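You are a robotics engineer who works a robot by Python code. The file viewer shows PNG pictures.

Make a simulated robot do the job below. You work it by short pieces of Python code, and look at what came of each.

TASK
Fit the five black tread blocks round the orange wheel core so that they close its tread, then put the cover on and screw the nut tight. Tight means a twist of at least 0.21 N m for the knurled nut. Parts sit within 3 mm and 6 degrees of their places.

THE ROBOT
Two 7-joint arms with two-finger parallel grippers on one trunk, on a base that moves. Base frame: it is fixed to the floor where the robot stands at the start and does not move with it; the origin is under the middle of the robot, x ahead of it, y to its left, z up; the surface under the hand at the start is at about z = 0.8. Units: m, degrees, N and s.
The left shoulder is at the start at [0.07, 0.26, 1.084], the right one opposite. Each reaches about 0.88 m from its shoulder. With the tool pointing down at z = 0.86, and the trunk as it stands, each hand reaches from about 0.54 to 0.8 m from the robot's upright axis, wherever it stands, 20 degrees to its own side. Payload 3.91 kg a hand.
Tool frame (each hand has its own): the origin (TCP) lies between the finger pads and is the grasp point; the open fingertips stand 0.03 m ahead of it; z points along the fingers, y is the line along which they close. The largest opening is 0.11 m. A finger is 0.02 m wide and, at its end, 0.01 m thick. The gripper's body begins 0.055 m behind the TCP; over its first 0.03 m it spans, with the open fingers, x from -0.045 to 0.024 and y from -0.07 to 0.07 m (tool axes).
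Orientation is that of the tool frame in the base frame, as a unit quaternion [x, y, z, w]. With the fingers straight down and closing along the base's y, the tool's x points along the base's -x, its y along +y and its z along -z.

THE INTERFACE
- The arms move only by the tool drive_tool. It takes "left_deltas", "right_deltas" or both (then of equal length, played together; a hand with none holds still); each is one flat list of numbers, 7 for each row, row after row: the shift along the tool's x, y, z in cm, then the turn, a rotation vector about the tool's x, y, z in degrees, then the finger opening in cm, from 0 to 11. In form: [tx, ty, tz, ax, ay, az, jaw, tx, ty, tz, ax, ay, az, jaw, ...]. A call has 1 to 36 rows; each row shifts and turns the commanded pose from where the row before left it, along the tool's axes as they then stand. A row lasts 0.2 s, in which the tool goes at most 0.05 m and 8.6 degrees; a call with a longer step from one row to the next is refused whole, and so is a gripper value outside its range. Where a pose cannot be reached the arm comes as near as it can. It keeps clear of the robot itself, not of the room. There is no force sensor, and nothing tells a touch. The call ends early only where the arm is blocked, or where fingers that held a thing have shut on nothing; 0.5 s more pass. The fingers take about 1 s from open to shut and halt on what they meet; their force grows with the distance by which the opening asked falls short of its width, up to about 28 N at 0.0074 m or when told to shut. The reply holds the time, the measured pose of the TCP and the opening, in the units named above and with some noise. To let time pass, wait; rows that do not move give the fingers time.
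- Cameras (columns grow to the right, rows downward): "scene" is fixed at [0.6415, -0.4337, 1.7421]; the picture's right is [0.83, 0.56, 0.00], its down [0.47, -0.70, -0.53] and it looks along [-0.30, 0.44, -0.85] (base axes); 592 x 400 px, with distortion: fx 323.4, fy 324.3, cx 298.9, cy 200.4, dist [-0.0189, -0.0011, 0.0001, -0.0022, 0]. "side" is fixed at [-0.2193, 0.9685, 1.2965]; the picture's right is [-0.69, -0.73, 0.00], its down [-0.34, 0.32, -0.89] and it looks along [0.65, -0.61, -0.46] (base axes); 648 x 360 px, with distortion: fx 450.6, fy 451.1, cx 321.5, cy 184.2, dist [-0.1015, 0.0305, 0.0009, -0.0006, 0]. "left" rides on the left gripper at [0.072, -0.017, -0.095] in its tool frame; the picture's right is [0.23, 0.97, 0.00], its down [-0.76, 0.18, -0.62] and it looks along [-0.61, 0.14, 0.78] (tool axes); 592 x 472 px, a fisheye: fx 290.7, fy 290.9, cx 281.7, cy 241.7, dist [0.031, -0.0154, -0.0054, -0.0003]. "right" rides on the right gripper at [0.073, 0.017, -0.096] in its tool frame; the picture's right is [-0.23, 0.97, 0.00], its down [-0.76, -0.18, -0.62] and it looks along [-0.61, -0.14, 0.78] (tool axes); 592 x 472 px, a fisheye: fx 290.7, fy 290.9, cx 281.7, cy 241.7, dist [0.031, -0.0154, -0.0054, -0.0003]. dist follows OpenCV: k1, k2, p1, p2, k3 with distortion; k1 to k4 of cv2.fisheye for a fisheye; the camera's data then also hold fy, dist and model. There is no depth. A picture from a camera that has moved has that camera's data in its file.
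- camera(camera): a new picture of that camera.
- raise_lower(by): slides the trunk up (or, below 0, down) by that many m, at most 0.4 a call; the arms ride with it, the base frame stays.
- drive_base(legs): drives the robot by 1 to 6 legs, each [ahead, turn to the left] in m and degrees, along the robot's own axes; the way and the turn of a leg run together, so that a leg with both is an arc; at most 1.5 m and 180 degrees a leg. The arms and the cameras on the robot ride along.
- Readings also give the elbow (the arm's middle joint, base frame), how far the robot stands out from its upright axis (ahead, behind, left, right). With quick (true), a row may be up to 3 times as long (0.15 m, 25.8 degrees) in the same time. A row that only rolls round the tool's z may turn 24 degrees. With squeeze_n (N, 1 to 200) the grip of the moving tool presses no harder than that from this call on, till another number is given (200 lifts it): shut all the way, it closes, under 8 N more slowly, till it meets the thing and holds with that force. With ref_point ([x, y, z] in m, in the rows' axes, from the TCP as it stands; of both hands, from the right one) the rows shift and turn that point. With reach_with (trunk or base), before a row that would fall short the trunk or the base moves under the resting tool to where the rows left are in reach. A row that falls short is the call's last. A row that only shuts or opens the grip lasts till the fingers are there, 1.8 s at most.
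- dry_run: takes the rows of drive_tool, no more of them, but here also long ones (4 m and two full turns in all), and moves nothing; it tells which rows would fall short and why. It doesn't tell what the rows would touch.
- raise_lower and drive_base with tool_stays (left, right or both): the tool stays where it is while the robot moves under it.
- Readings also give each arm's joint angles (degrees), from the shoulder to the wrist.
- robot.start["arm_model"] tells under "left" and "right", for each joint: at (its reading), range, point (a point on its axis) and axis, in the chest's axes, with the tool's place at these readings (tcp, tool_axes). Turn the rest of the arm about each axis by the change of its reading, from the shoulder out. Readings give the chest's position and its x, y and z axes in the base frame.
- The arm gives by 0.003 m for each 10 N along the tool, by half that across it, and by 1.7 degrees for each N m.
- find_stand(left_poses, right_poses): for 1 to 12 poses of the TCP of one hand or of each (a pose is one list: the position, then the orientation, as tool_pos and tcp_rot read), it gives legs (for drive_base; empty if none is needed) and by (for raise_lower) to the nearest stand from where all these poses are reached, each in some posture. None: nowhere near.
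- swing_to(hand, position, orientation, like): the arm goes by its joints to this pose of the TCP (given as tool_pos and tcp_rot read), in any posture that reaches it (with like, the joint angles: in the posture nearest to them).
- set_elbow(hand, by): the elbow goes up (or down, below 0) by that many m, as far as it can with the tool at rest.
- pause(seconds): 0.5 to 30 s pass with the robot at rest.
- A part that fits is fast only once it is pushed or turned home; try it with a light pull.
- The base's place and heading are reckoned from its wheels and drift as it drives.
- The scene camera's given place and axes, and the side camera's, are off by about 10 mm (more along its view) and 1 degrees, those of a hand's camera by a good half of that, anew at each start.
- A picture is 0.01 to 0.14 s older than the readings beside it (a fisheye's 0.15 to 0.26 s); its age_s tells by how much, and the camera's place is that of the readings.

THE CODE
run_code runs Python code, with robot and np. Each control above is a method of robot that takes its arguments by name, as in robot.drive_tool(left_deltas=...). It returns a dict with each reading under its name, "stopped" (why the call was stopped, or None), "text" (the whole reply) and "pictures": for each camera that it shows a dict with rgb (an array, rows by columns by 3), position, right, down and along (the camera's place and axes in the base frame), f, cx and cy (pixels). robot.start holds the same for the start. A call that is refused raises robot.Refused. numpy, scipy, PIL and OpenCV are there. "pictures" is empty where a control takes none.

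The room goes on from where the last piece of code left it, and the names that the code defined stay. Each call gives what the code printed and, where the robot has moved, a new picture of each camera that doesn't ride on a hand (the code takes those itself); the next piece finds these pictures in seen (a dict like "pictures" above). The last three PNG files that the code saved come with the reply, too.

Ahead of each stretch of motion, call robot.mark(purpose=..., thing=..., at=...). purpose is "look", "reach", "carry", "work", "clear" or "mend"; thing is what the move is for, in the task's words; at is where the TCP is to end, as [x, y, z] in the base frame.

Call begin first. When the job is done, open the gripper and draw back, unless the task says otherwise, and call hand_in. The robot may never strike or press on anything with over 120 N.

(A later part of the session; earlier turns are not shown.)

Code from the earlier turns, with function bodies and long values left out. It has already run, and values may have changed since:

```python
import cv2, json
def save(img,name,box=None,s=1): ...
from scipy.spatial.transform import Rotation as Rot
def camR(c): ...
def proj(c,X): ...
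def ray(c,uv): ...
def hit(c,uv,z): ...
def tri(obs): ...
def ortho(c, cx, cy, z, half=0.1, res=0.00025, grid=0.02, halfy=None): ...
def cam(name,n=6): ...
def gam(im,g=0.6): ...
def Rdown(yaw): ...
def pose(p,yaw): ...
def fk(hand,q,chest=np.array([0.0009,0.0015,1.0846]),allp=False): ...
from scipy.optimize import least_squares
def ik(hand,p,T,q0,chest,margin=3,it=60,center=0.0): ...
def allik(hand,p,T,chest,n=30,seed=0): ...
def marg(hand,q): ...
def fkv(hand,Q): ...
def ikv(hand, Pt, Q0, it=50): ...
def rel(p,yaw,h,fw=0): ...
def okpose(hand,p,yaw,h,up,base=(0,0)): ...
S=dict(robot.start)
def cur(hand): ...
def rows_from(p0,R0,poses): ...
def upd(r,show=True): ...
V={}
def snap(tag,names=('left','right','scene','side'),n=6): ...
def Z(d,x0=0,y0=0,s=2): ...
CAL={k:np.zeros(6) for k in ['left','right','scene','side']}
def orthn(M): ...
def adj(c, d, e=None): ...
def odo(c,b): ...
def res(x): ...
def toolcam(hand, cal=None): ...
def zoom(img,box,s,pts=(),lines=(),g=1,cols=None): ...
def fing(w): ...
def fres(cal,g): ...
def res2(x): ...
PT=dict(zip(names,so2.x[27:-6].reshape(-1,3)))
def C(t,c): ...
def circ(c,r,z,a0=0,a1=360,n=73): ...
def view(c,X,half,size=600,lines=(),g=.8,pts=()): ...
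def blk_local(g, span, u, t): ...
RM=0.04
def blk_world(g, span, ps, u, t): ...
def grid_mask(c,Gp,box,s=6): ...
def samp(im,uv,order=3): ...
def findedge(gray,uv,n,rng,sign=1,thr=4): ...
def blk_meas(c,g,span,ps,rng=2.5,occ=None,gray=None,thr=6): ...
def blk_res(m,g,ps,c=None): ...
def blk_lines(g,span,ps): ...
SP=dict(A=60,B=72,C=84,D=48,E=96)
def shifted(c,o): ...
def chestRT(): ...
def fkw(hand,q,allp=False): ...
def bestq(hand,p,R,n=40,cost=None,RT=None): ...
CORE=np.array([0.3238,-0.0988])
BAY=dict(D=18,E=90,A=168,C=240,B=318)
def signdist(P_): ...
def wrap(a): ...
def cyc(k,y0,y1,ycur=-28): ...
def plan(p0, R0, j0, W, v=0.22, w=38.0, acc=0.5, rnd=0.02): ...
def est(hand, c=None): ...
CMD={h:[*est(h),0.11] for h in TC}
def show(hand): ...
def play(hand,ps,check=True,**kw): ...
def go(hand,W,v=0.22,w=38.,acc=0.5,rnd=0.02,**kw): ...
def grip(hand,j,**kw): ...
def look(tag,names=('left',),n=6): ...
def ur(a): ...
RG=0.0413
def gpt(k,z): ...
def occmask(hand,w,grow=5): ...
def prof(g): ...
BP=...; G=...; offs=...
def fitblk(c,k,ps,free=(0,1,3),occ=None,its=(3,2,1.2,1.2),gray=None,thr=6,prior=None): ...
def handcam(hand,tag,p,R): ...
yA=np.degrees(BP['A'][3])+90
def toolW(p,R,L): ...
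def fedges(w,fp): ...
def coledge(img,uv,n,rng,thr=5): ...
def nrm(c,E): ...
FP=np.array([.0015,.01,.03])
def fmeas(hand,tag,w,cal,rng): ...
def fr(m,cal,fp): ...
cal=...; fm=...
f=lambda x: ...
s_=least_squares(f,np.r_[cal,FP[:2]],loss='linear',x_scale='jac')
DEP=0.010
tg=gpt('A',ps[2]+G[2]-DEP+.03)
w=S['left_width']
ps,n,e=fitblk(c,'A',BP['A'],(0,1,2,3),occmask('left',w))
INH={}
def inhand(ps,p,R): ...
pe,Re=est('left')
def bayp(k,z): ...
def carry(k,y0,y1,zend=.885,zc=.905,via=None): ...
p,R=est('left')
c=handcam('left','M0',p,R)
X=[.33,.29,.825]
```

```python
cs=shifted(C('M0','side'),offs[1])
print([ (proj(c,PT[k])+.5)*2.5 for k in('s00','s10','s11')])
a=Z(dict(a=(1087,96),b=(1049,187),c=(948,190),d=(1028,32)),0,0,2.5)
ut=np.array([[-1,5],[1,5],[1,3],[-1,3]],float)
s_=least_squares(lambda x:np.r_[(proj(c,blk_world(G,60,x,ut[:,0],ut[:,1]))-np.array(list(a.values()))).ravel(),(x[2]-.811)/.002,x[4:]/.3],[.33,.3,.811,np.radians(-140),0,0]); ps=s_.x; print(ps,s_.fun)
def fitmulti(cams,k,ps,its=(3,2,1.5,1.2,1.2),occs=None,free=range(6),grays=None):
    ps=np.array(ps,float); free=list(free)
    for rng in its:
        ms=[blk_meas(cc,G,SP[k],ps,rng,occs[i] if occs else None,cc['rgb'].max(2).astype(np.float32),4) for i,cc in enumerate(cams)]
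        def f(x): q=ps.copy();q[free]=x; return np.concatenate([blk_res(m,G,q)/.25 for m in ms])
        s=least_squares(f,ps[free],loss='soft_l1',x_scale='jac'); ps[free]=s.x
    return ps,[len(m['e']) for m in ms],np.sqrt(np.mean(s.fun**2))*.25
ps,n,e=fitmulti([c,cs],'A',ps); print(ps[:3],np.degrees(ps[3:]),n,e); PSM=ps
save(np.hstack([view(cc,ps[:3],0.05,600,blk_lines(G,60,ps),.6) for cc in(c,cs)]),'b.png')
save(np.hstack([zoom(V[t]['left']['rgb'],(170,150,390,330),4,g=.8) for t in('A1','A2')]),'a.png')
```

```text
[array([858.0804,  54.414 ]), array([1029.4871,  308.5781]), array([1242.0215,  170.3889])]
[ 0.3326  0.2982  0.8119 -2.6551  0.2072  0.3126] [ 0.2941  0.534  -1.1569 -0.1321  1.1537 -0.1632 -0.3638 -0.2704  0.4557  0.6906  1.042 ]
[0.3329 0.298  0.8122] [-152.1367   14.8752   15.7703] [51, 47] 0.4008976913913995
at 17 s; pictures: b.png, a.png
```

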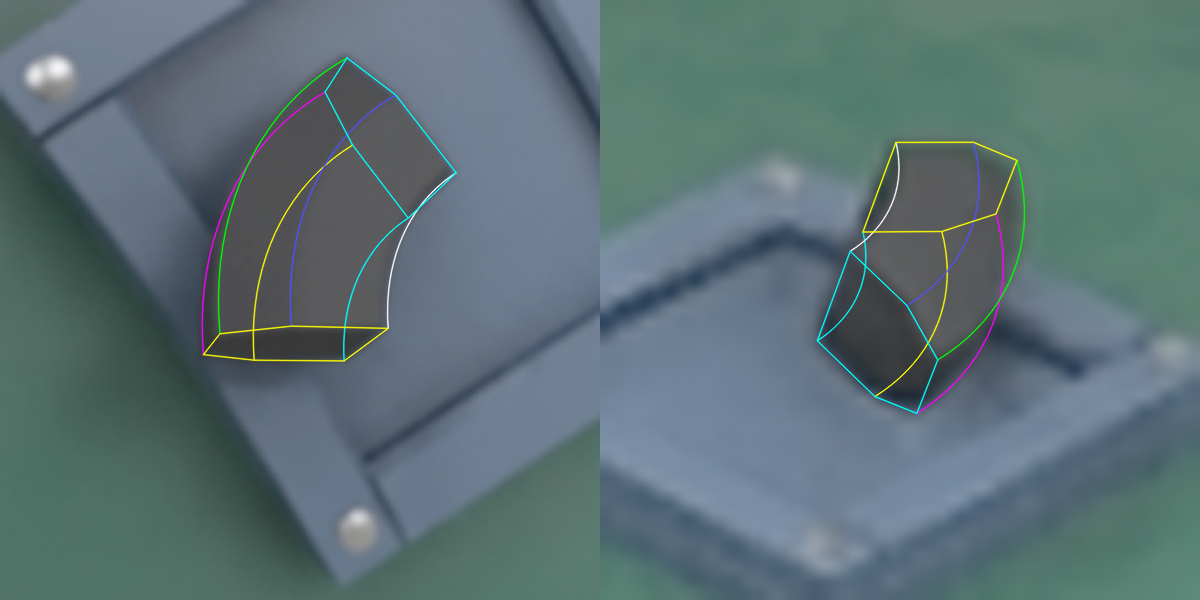

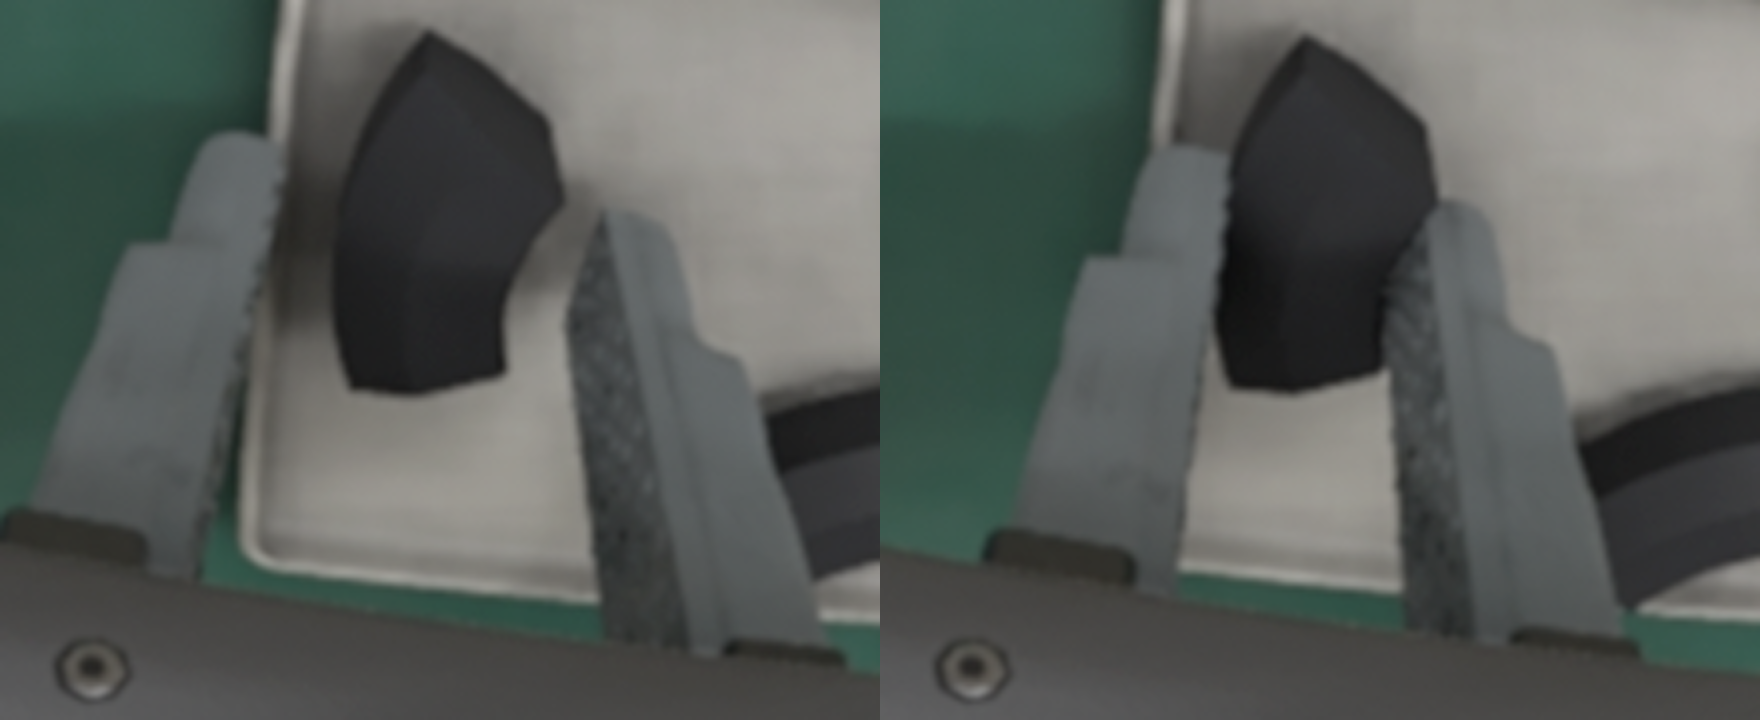

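```python
def Rblk(ps): return Rot.from_euler('z',ps[3])*(Rot.from_rotvec([ps[4],ps[5],0]) if len(ps)>4 else Rot.identity())
Rb=Rblk(PSM)
for dep in(.013,.016):
    print(dep)
    for r_ in(.0535,.056,.066,.029,.022,.012):
        print('  ',r_,[(PSM[:3]+Rb.apply([r_-RM,t,G[2]-dep])) for t in(-.01,0,.01)])
u=np.linspace(-1,1,5)
for t in(0,1,2): print(blk_world(G,60,PSM,u,np.full(5,t)))
a=Z(dict(o10=(1029,331),i10=(1040,262),i00=(884,62),o00=(822,43),s00=(860,44),s10=(1036,299)),0,0,2.5)
save(np.hstack([gam(ortho(c,.335,.31,.812,.06,.00017,.01),.7),gam(ortho(cs,.335,.31,.812,.06,.00017,.01),.7)]),'a.png')
p_,R_=V['A0']['CMD']['left'][:2]; ca=handcam('left','A0',np.array([.335,.4578,.8992]),Rot.from_rotvec([-.3,.09,0],degrees=True)*R_)
b=Z(dict(o10=(171,507),i10=(192,462),i00=(168,266),o00=(124,229),s00=(139,247),s10=(180,489)),0,0,2.5)
for k in a: print(k,tri([(c,np.array(a[k])),(ca,np.array(b[k]))]))
```

```text
0.013
   0.0535 [array([0.314 , 0.3011, 0.815 ]), array([0.3182, 0.2924, 0.8175]), array([0.3224, 0.2837, 0.8201])]
   0.056 [array([0.3119, 0.2999, 0.8143]), array([0.3161, 0.2912, 0.8168]), array([0.3203, 0.2825, 0.8194])]
   0.066 [array([0.3035, 0.2951, 0.8116]), array([0.3077, 0.2864, 0.8142]), array([0.3119, 0.2777, 0.8167])]
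   0.029 [array([0.3344, 0.3129, 0.8216]), array([0.3386, 0.3042, 0.8241]), array([0.3428, 0.2955, 0.8266])]
   0.022 [array([0.3402, 0.3163, 0.8235]), array([0.3444, 0.3076, 0.826 ]), array([0.3487, 0.2989, 0.8285])]
   0.012 [array([0.3486, 0.3211, 0.8261]), array([0.3528, 0.3124, 0.8287]), array([0.357 , 0.3037, 0.8312])]
0.016
   0.0535 [array([0.315 , 0.3008, 0.8122]), array([0.3192, 0.2921, 0.8147]), array([0.3234, 0.2834, 0.8173])]
   0.056 [array([0.3129, 0.2996, 0.8115]), array([0.3171, 0.2909, 0.8141]), array([0.3213, 0.2822, 0.8166])]
   0.066 [array([0.3046, 0.2948, 0.8088]), array([0.3088, 0.2861, 0.8114]), array([0.313 , 0.2774, 0.8139])]
   0.029 [array([0.3355, 0.3126, 0.8188]), array([0.3397, 0.3039, 0.8213]), array([0.3439, 0.2952, 0.8239])]
   0.022 [array([0.3413, 0.316 , 0.8207]), array([0.3455, 0.3073, 0.8232]), array([0.3497, 0.2986, 0.8257])]
   0.012 [array([0.3497, 0.3208, 0.8233]), array([0.3539, 0.3121, 0.8259]), array([0.3581, 0.3034, 0.8284])]
[[0.3377 0.3161 0.8121]
 [0.3384 0.3091 0.8131]
 [0.3407 0.3025 0.8147]
 [0.3444 0.2967 0.8167]
 [0.3493 0.292  0.8191]]
[[0.3244 0.3163 0.807 ]
 [0.3254 0.3056 0.8085]
 [0.3289 0.2957 0.8109]
 [0.3345 0.2869 0.814 ]
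 [0.3419 0.28   0.8176]]
[[0.3148 0.3169 0.8081]
 [0.316  0.304  0.8099]
 [0.3201 0.292  0.8127]
 [0.3269 0.2815 0.8164]
 [0.3359 0.2731 0.8208]]
o10 (array([0.3849, 0.275 , 0.8162]), [array([1.6, 1.8]), array([-0.1, -1.9])])
i10 (array([0.3681, 0.2882, 0.8144]), [array([0.4, 0.5]), array([-0. , -0.5])])
i00 (array([0.3001, 0.2841, 0.8062]), [array([1.8, 1.7]), array([-0.3, -1.9])])
o00 (array([0.2858, 0.2724, 0.8137]), [array([1. , 0.9]), array([-0.2, -1. ])])
s00 (array([0.2916, 0.2799, 0.8152]), [array([1.3, 1.2]), array([-0.2, -1.3])])
s10 (array([0.3772, 0.2815, 0.8162]), [array([1.3, 1.5]), array([-0.1, -1.6])])
at 17 s; pictures: a.png
```

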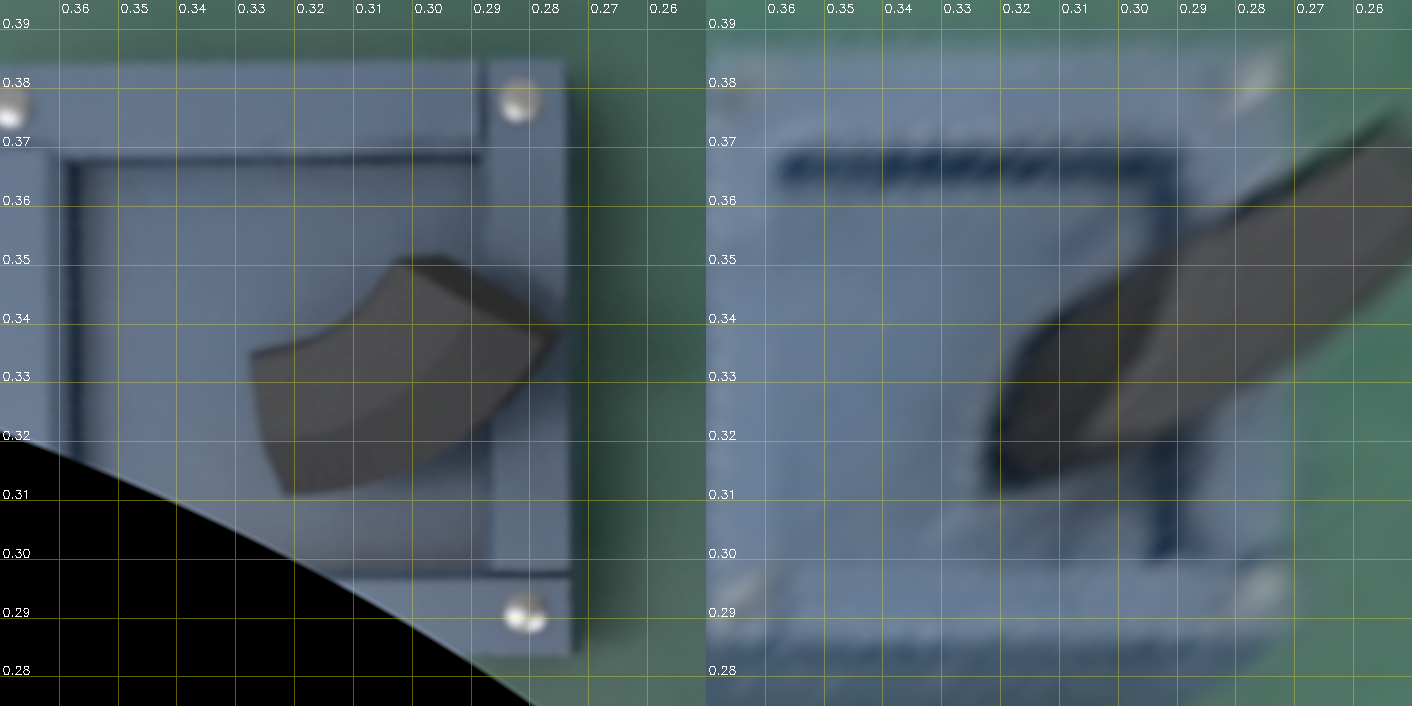

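```python
TIN=Rot.from_matrix([[0,-1,0],[-1,0,0],[0,0,-1]])   # tool +y towards the wheel's centre
TOUT=Rot.from_matrix([[0,1,0],[1,0,0],[0,0,-1]])
def grasp(ps,dep,T,dr=0):
    Rb=Rblk(ps); return ps[:3]+Rb.apply([RG-RM+dr,0,G[2]-dep+.03]),Rb*T
pg,Rg=grasp(PSM,.014,TIN); pp,_=grasp(PSM,-.012,TIN,-.001)
robot.mark(purpose='mend',thing='tread block that slipped onto the blue fixture',at=list(map(float,pg)))
go('left',[(grasp(PSM,-.035,TIN)[0],Rg,.033),(pp,Rg,.033)],v=.15,w=30,acc=.3)
look('M1',('left','side')); p,R=CMD['left'][:2]; print(est('left')[0]-p); c=handcam('left','M1',p,R)
oc1=occmask('left',.033)
ps,n,e=fitmulti([c],'A',PSM,its=(5,3,2,1.5,1.2),occs=[oc1],free=(0,1,2)); print(ps[:3],np.degrees(ps[3:]),n,e)
ps,n,e=fitmulti([c],'A',ps,occs=[oc1]); print(ps[:3],np.degrees(ps[3:]),n,e)
save(np.hstack([view(c,ps[:3]+[0,0,.02],0.05,700,L,.6) for L in([],blk_lines(G,60,ps)+toolW(p,R,fing(.033)))]),'a.png')
```

```text
left meas [0.3095 0.3036 0.8726] cmd [0.3096 0.3042 0.8722] diff mm [-0.1 -0.6  0.4] rot [ 0.03 -0.    0.13] w 0.033 [-5.0, 69.3, -96.7, 121.6, 50.6, -46.5, 19.1] t 19.7 chest 1.4133 None
[ 0.     -0.0014  0.0004]
[0.3315 0.2993 0.813 ] [-152.1367   14.8752   15.7703] [49] 0.3272710185900166
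[0.3316 0.2995 0.8131] [-152.2092   14.1184   16.8215] [50] 0.2935632667001248
at 20 s; pictures: scene, side, a.png
```

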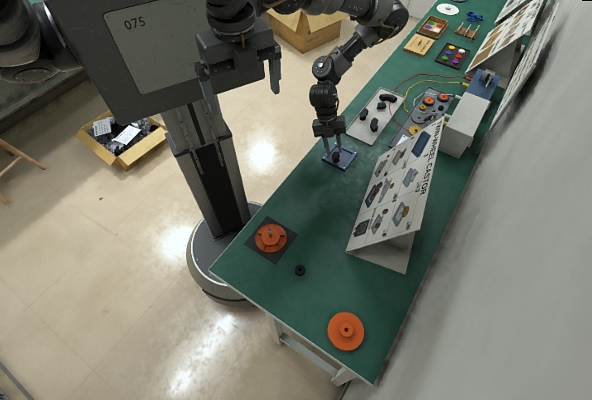

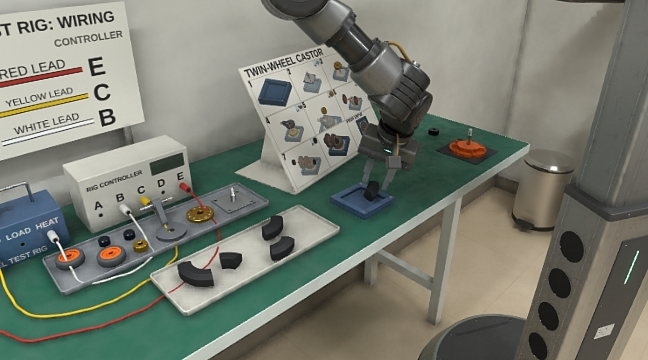

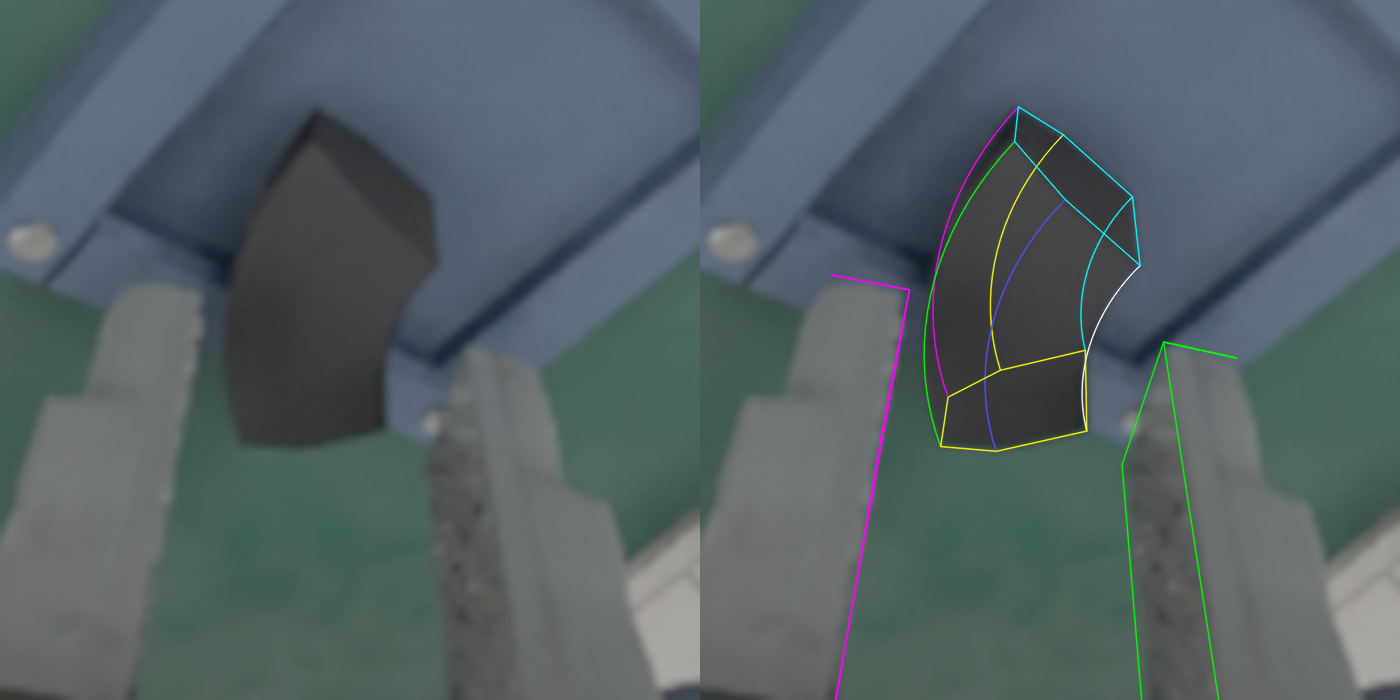

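```python
PSM=ps.copy(); PSM[4:]=np.radians([14.4,16.4])
pg,Rg=grasp(PSM,.0145,TIN)
go('left',[(grasp(PSM,-.002,TIN,-.0005)[0],Rg,.033),(grasp(PSM,.0138,TIN,-.001)[0],Rg,.033)],v=.06,acc=.2,rnd=.004)
play('left',[(pg,Rg,.027),(pg,Rg,0.0)],False,squeeze_n=200)
look('M2',('left','side')); c=handcam('left','M2',pg,Rg); w=S['left_width']; oc1=occmask('left',w)
ps,n,e=fitmulti([c],'A',PSM,occs=[oc1],free=(0,1,2)); print(ps[:3],np.degrees(ps[3:]),n,e,inhand(ps,pg,Rg)[0])
yl=-66.
go('left',[(pg+[-.002,0,.008],Rg,0),(np.array([.33,.295,.873]),Rdown(yl),0)],v=.1,w=25,acc=.25,rnd=.006)
look('M3',('left','side'))
save(np.hstack([zoom(V[t]['left']['rgb'],(190,130,370,310),4,g=.6) for t in('M2','M3')]),'a.png')
save(np.hstack([view(shifted(C(t,'side'),offs[1]),[.33,.3,.84],0.05,700,toolW(*V[t]['CMD']['left'][:2],fing(w)),.7) for t in('M2','M3')]),'b.png')
```

```text
left meas [0.3181 0.3021 0.8506] cmd [0.3173 0.3027 0.8491] diff mm [ 0.8 -0.6  1.5] rot [-0.07 -0.03  0.03] w 0.033 [-3.6, 67.3, -95.9, 116.9, 46.3, -46.6, 23.0] t 20.7 chest 1.4134 None
left meas [0.3186 0.3017 0.8492] cmd [0.3168 0.3022 0.8482] diff mm [ 1.8 -0.5  1. ] rot [-0.07 -0.03  0.03] w 0.0244 [-3.6, 67.1, -95.8, 116.8, 46.5, -46.6, 22.9] t 21.3 chest 1.4133 None
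[0.3313 0.2983 0.8127] [-152.2092   14.4      16.4   ] [18] 0.29710184703957654 [-0.0008  0.0003  0.0385]
left meas [0.33   0.2945 0.8724] cmd [0.33  0.295 0.873] diff mm [ 0.  -0.5 -0.6] rot [ 0.13 -0.22 -0.17] w 0.0244 [19.1, 73.9, -90.1, 121.7, -27.0, -44.7, 71.4] t 23.8 chest 1.4133 None
at 24 s; pictures: scene, side, a.png, b.png
```

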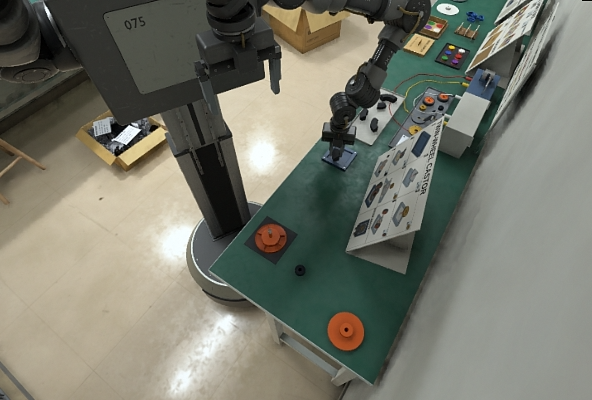

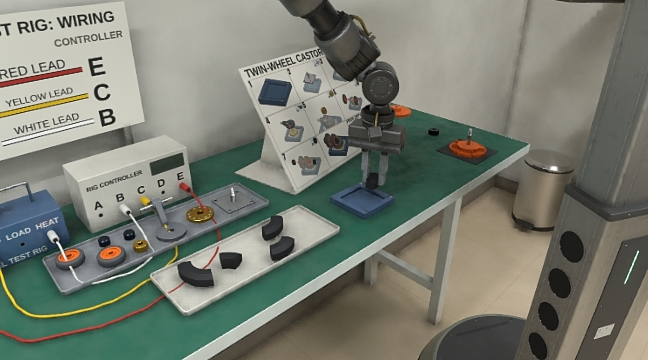

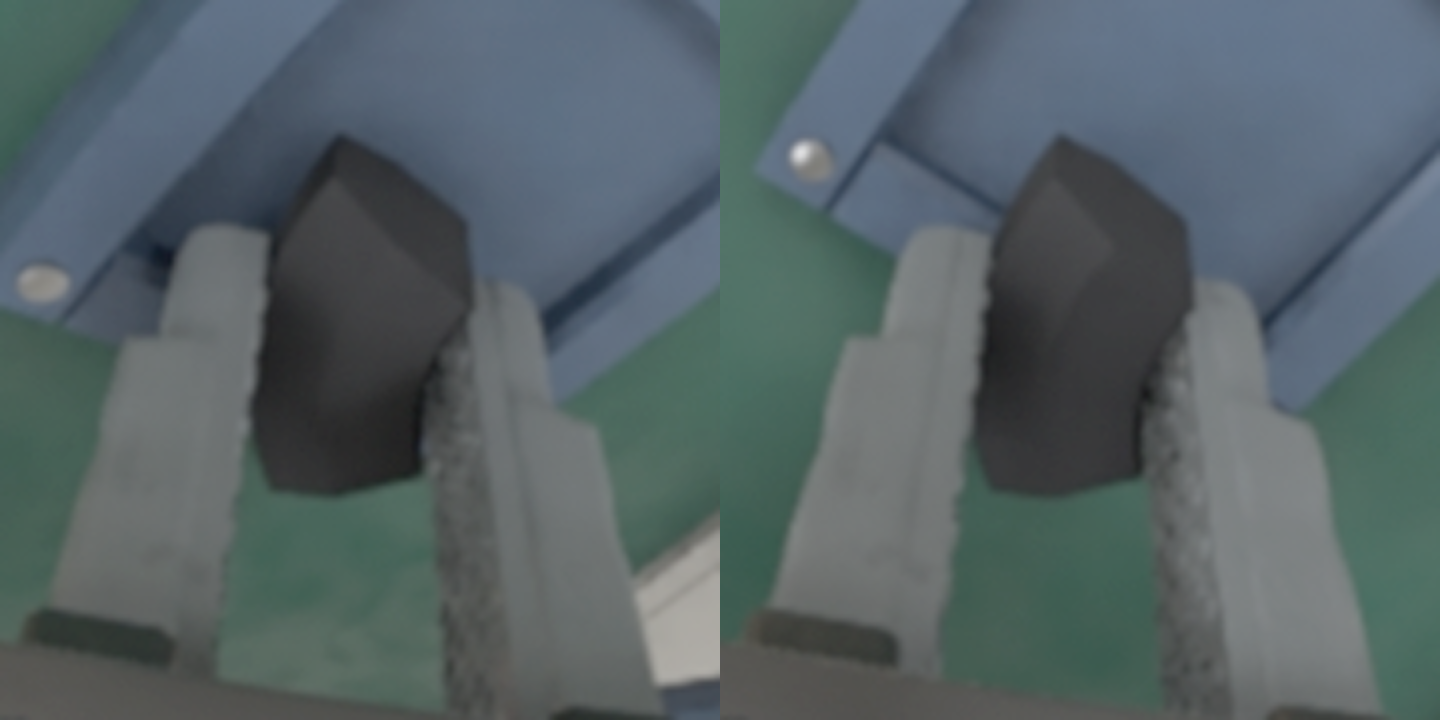

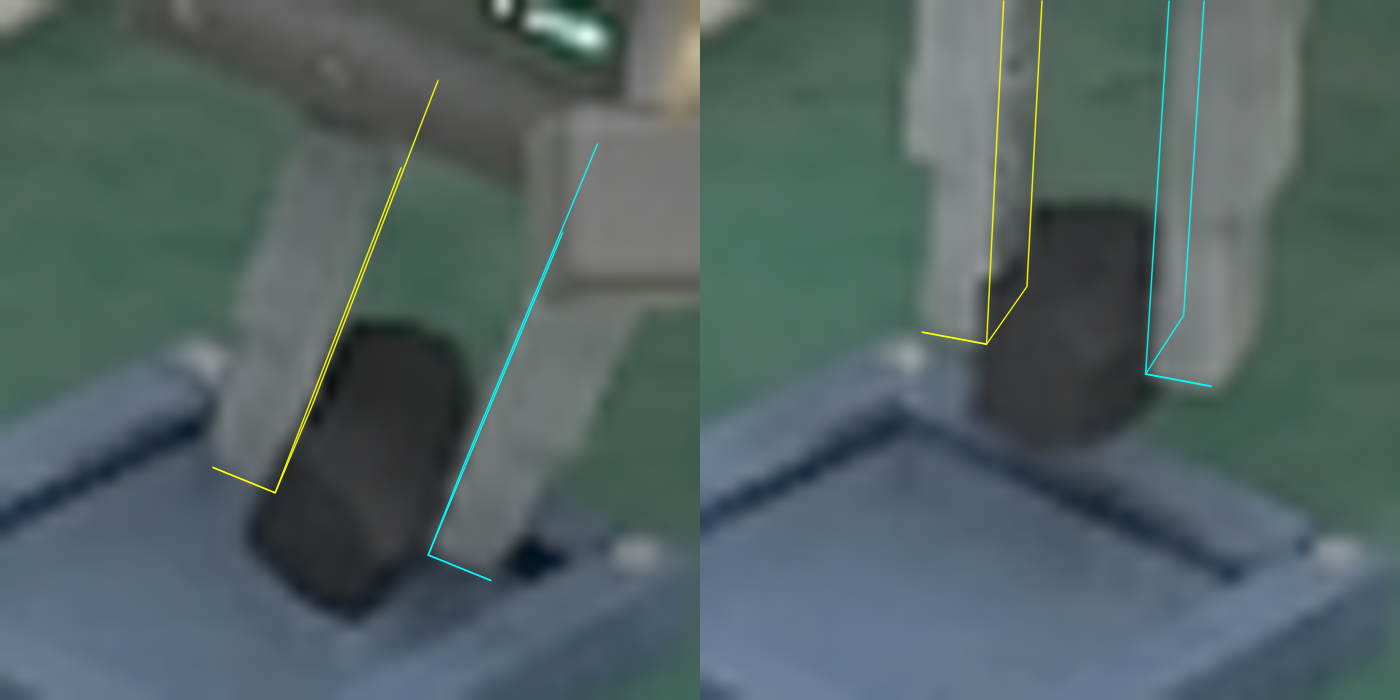

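```python
y1=BAY['A']+90-360
robot.mark(purpose='carry',thing='tread block (60 degree arc) to its bay in the wheel core',at=list(map(float,bayp('A',.85))))
go('left',[(np.array([.335,.19,.9]),Rdown(yl-10),0),(bayp('A',.902),Rdown(y1),0),(bayp('A',.882),Rdown(y1),0)],v=.18,w=40,acc=.3,rnd=.015)
look('A3',('left','right','scene','side'),8); p,R=est('left'); print(p); p,R=CMD['left'][:2]; c=handcam('left','A3',p,R)
save(zoom(c['rgb'],(0,0,592,472),2.5,g=.8),'a.png')
save(view(c,[*CORE,.815],0.065,1200,[],.8),'b.png')
save(np.hstack([zoom(V[t]['left']['rgb'],(190,130,370,310),4,g=.6) for t in('M3','A3')]),'c.png')
```

```text
left meas [ 0.2834 -0.091   0.8792] cmd [ 0.2834 -0.0902  0.882 ] diff mm [-0.  -0.8 -2.8] rot [ 0.23 -0.11  0.07] w 0.0244 [62.7, 2.1, -118.8, 103.2, -67.3, -33.2, 117.4] t 27.2 chest 1.4142 None
[ 0.2825 -0.0918  0.8796]
at 27 s; pictures: scene, side, a.png, b.png, c.png
```

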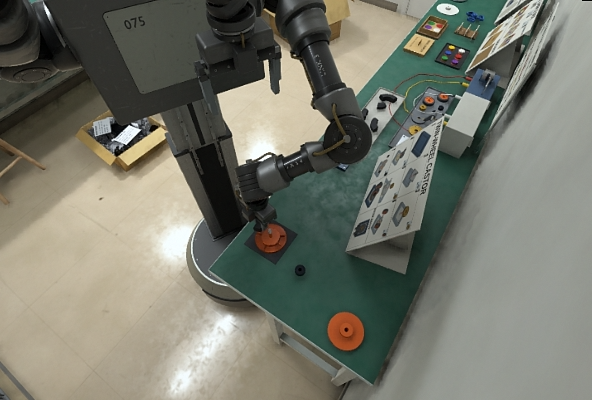

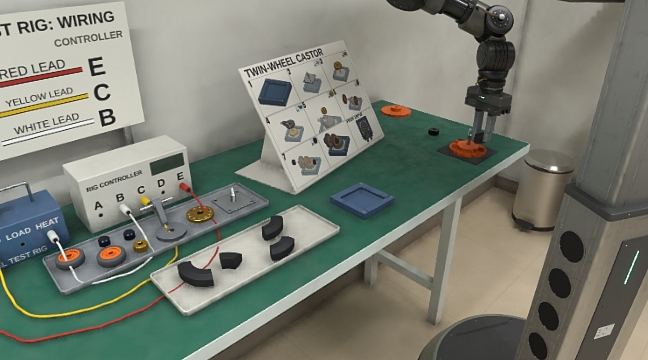

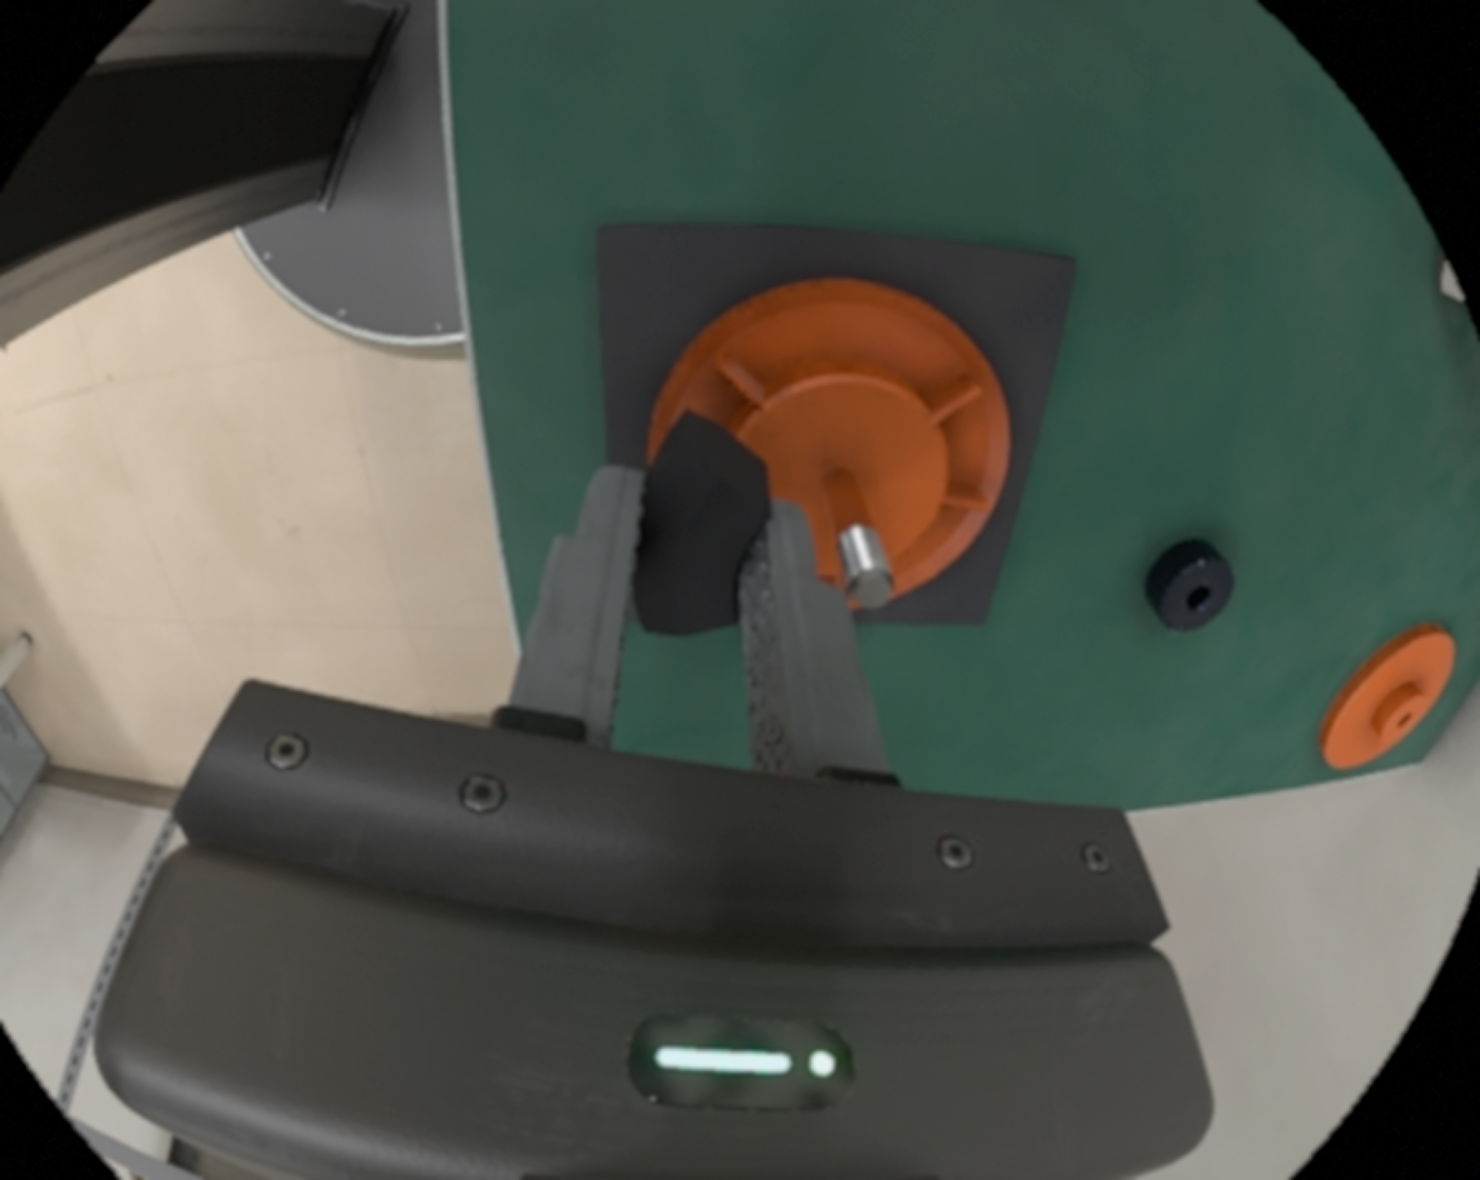

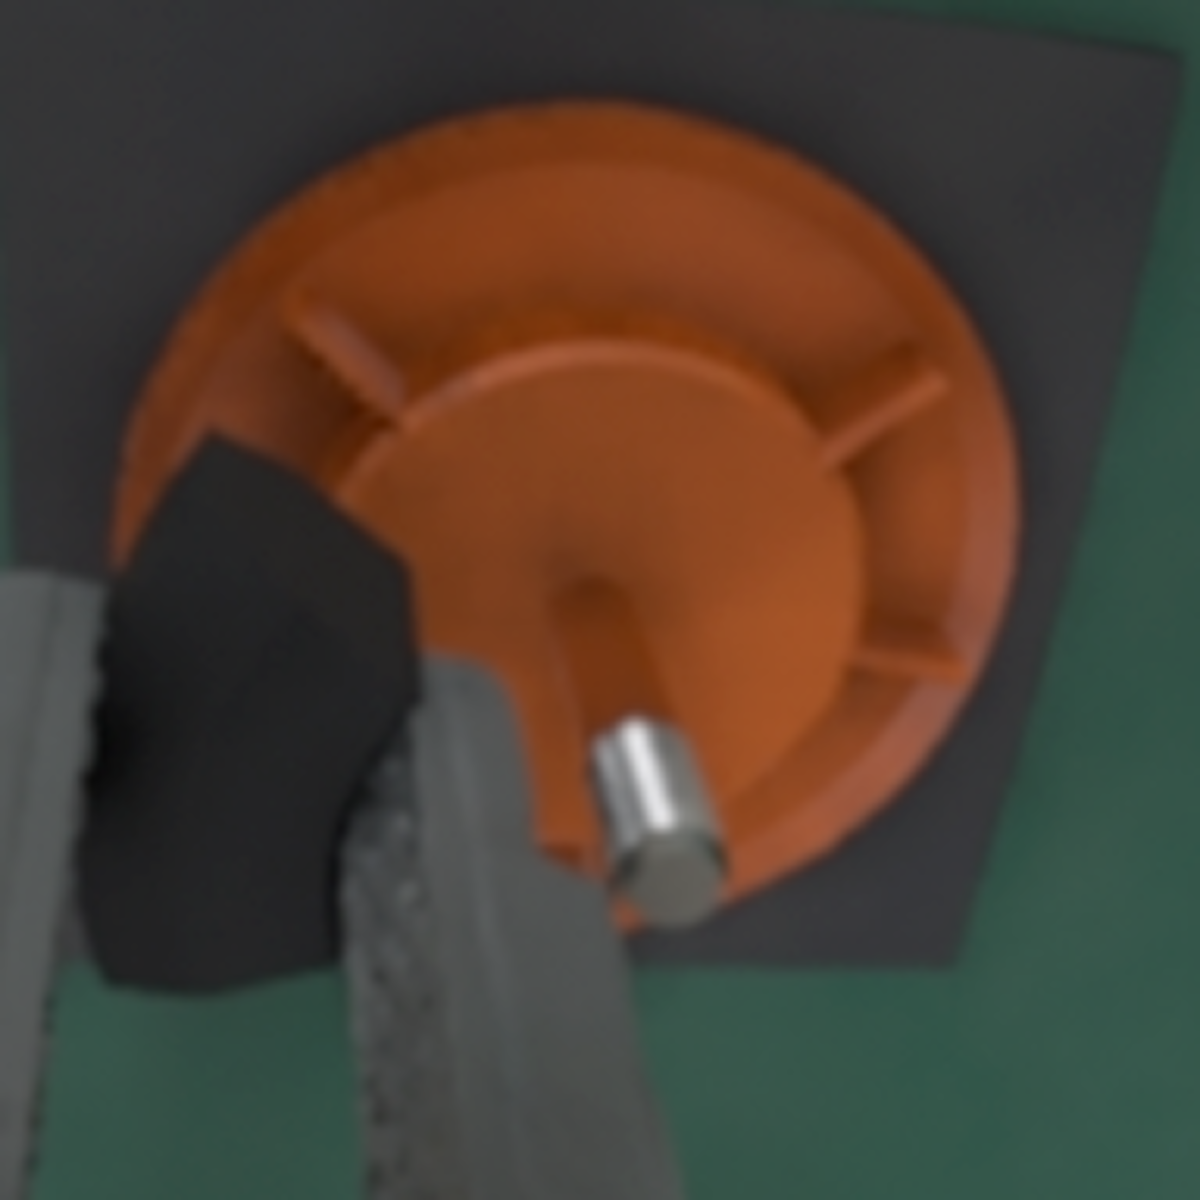

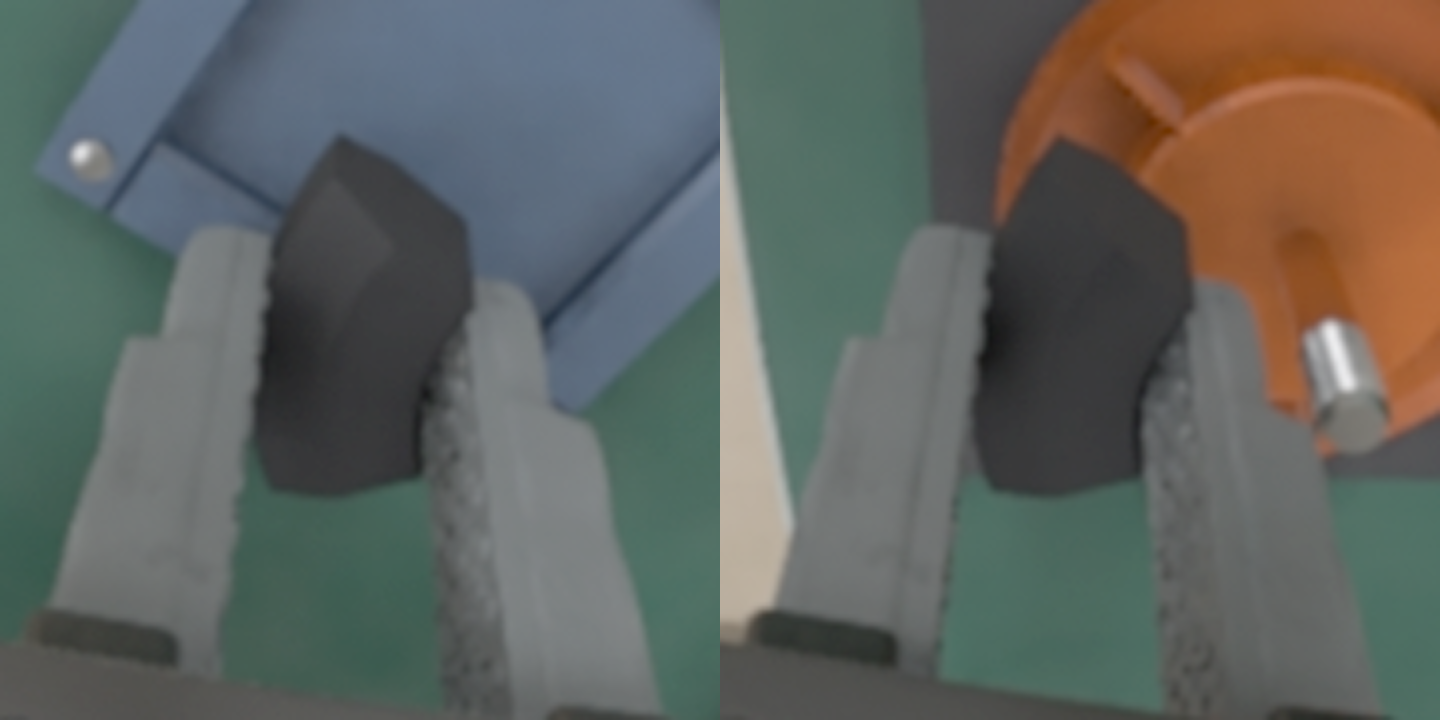

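```python
def enh(im):
    g=im[...,0].astype(np.float32)*.6+im[...,1]*1.0+im[...,2]*.8; g=g-cv2.GaussianBlur(g,(0,0),25)*.8
    lo,hi=np.percentile(g,[8,94]); return np.repeat(np.clip((g-lo)/(hi-lo)*255,0,255).astype(np.uint8)[...,None],3,2)
pe,Re=est('left'); CMD['left'][0]=pe.copy(); p,R=CMD['left'][:2]; c=handcam('left','A3',p,R)
K=dict(Rf=.0515,z0=.800,zl=.809,rf=.045,zf=.8045,rh=.0298,zh=.819,ch=.0015,zs=.8645,rs=.004,zr=.817,rr=.045)
RIB0=np.array([42,138,198,282,354.])
def core_lines(cp,K=K):
    cc=cp[:2];dz=cp[2]
    L=[circ(cc,K['Rf'],K['z0']+dz),circ(cc,K['Rf'],K['zl']+dz),circ(cc,K['rf'],K['zf']+dz),circ(cc,K['rh'],K['zh']-K['ch']+dz),circ(cc,K['rh'],K['zf']+dz),circ(cc,K['rs'],K['zs']+dz)]
    for a in np.radians(RIB0)+cp[3]:
        o=np.array([*cc,dz]); L.append(np.array([o+K['rh']*ur(a)+[0,0,K['zr']],o+K['rr']*ur(a)+[0,0,K['zr']],o+K['rr']*ur(a)+[0,0,K['zf']]]))
    return L
cp=np.array([*CORE,0,0])
save(np.hstack([view(c,[*CORE,.815],0.06,900,core_lines(cp),.8),enh(view(c,[*CORE,.815],0.06,900,[],.8))]),'a.png')
cr=C('start','right')
save(np.hstack([view(cr,[*CORE,.815],0.06,900,core_lines(cp+[0,0,-.001,0]),.8),enh(view(cr,[*CORE,.815],0.06,900,[],.8))]),'b.png')
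```

```text
at 27 s; pictures: a.png, b.png
```

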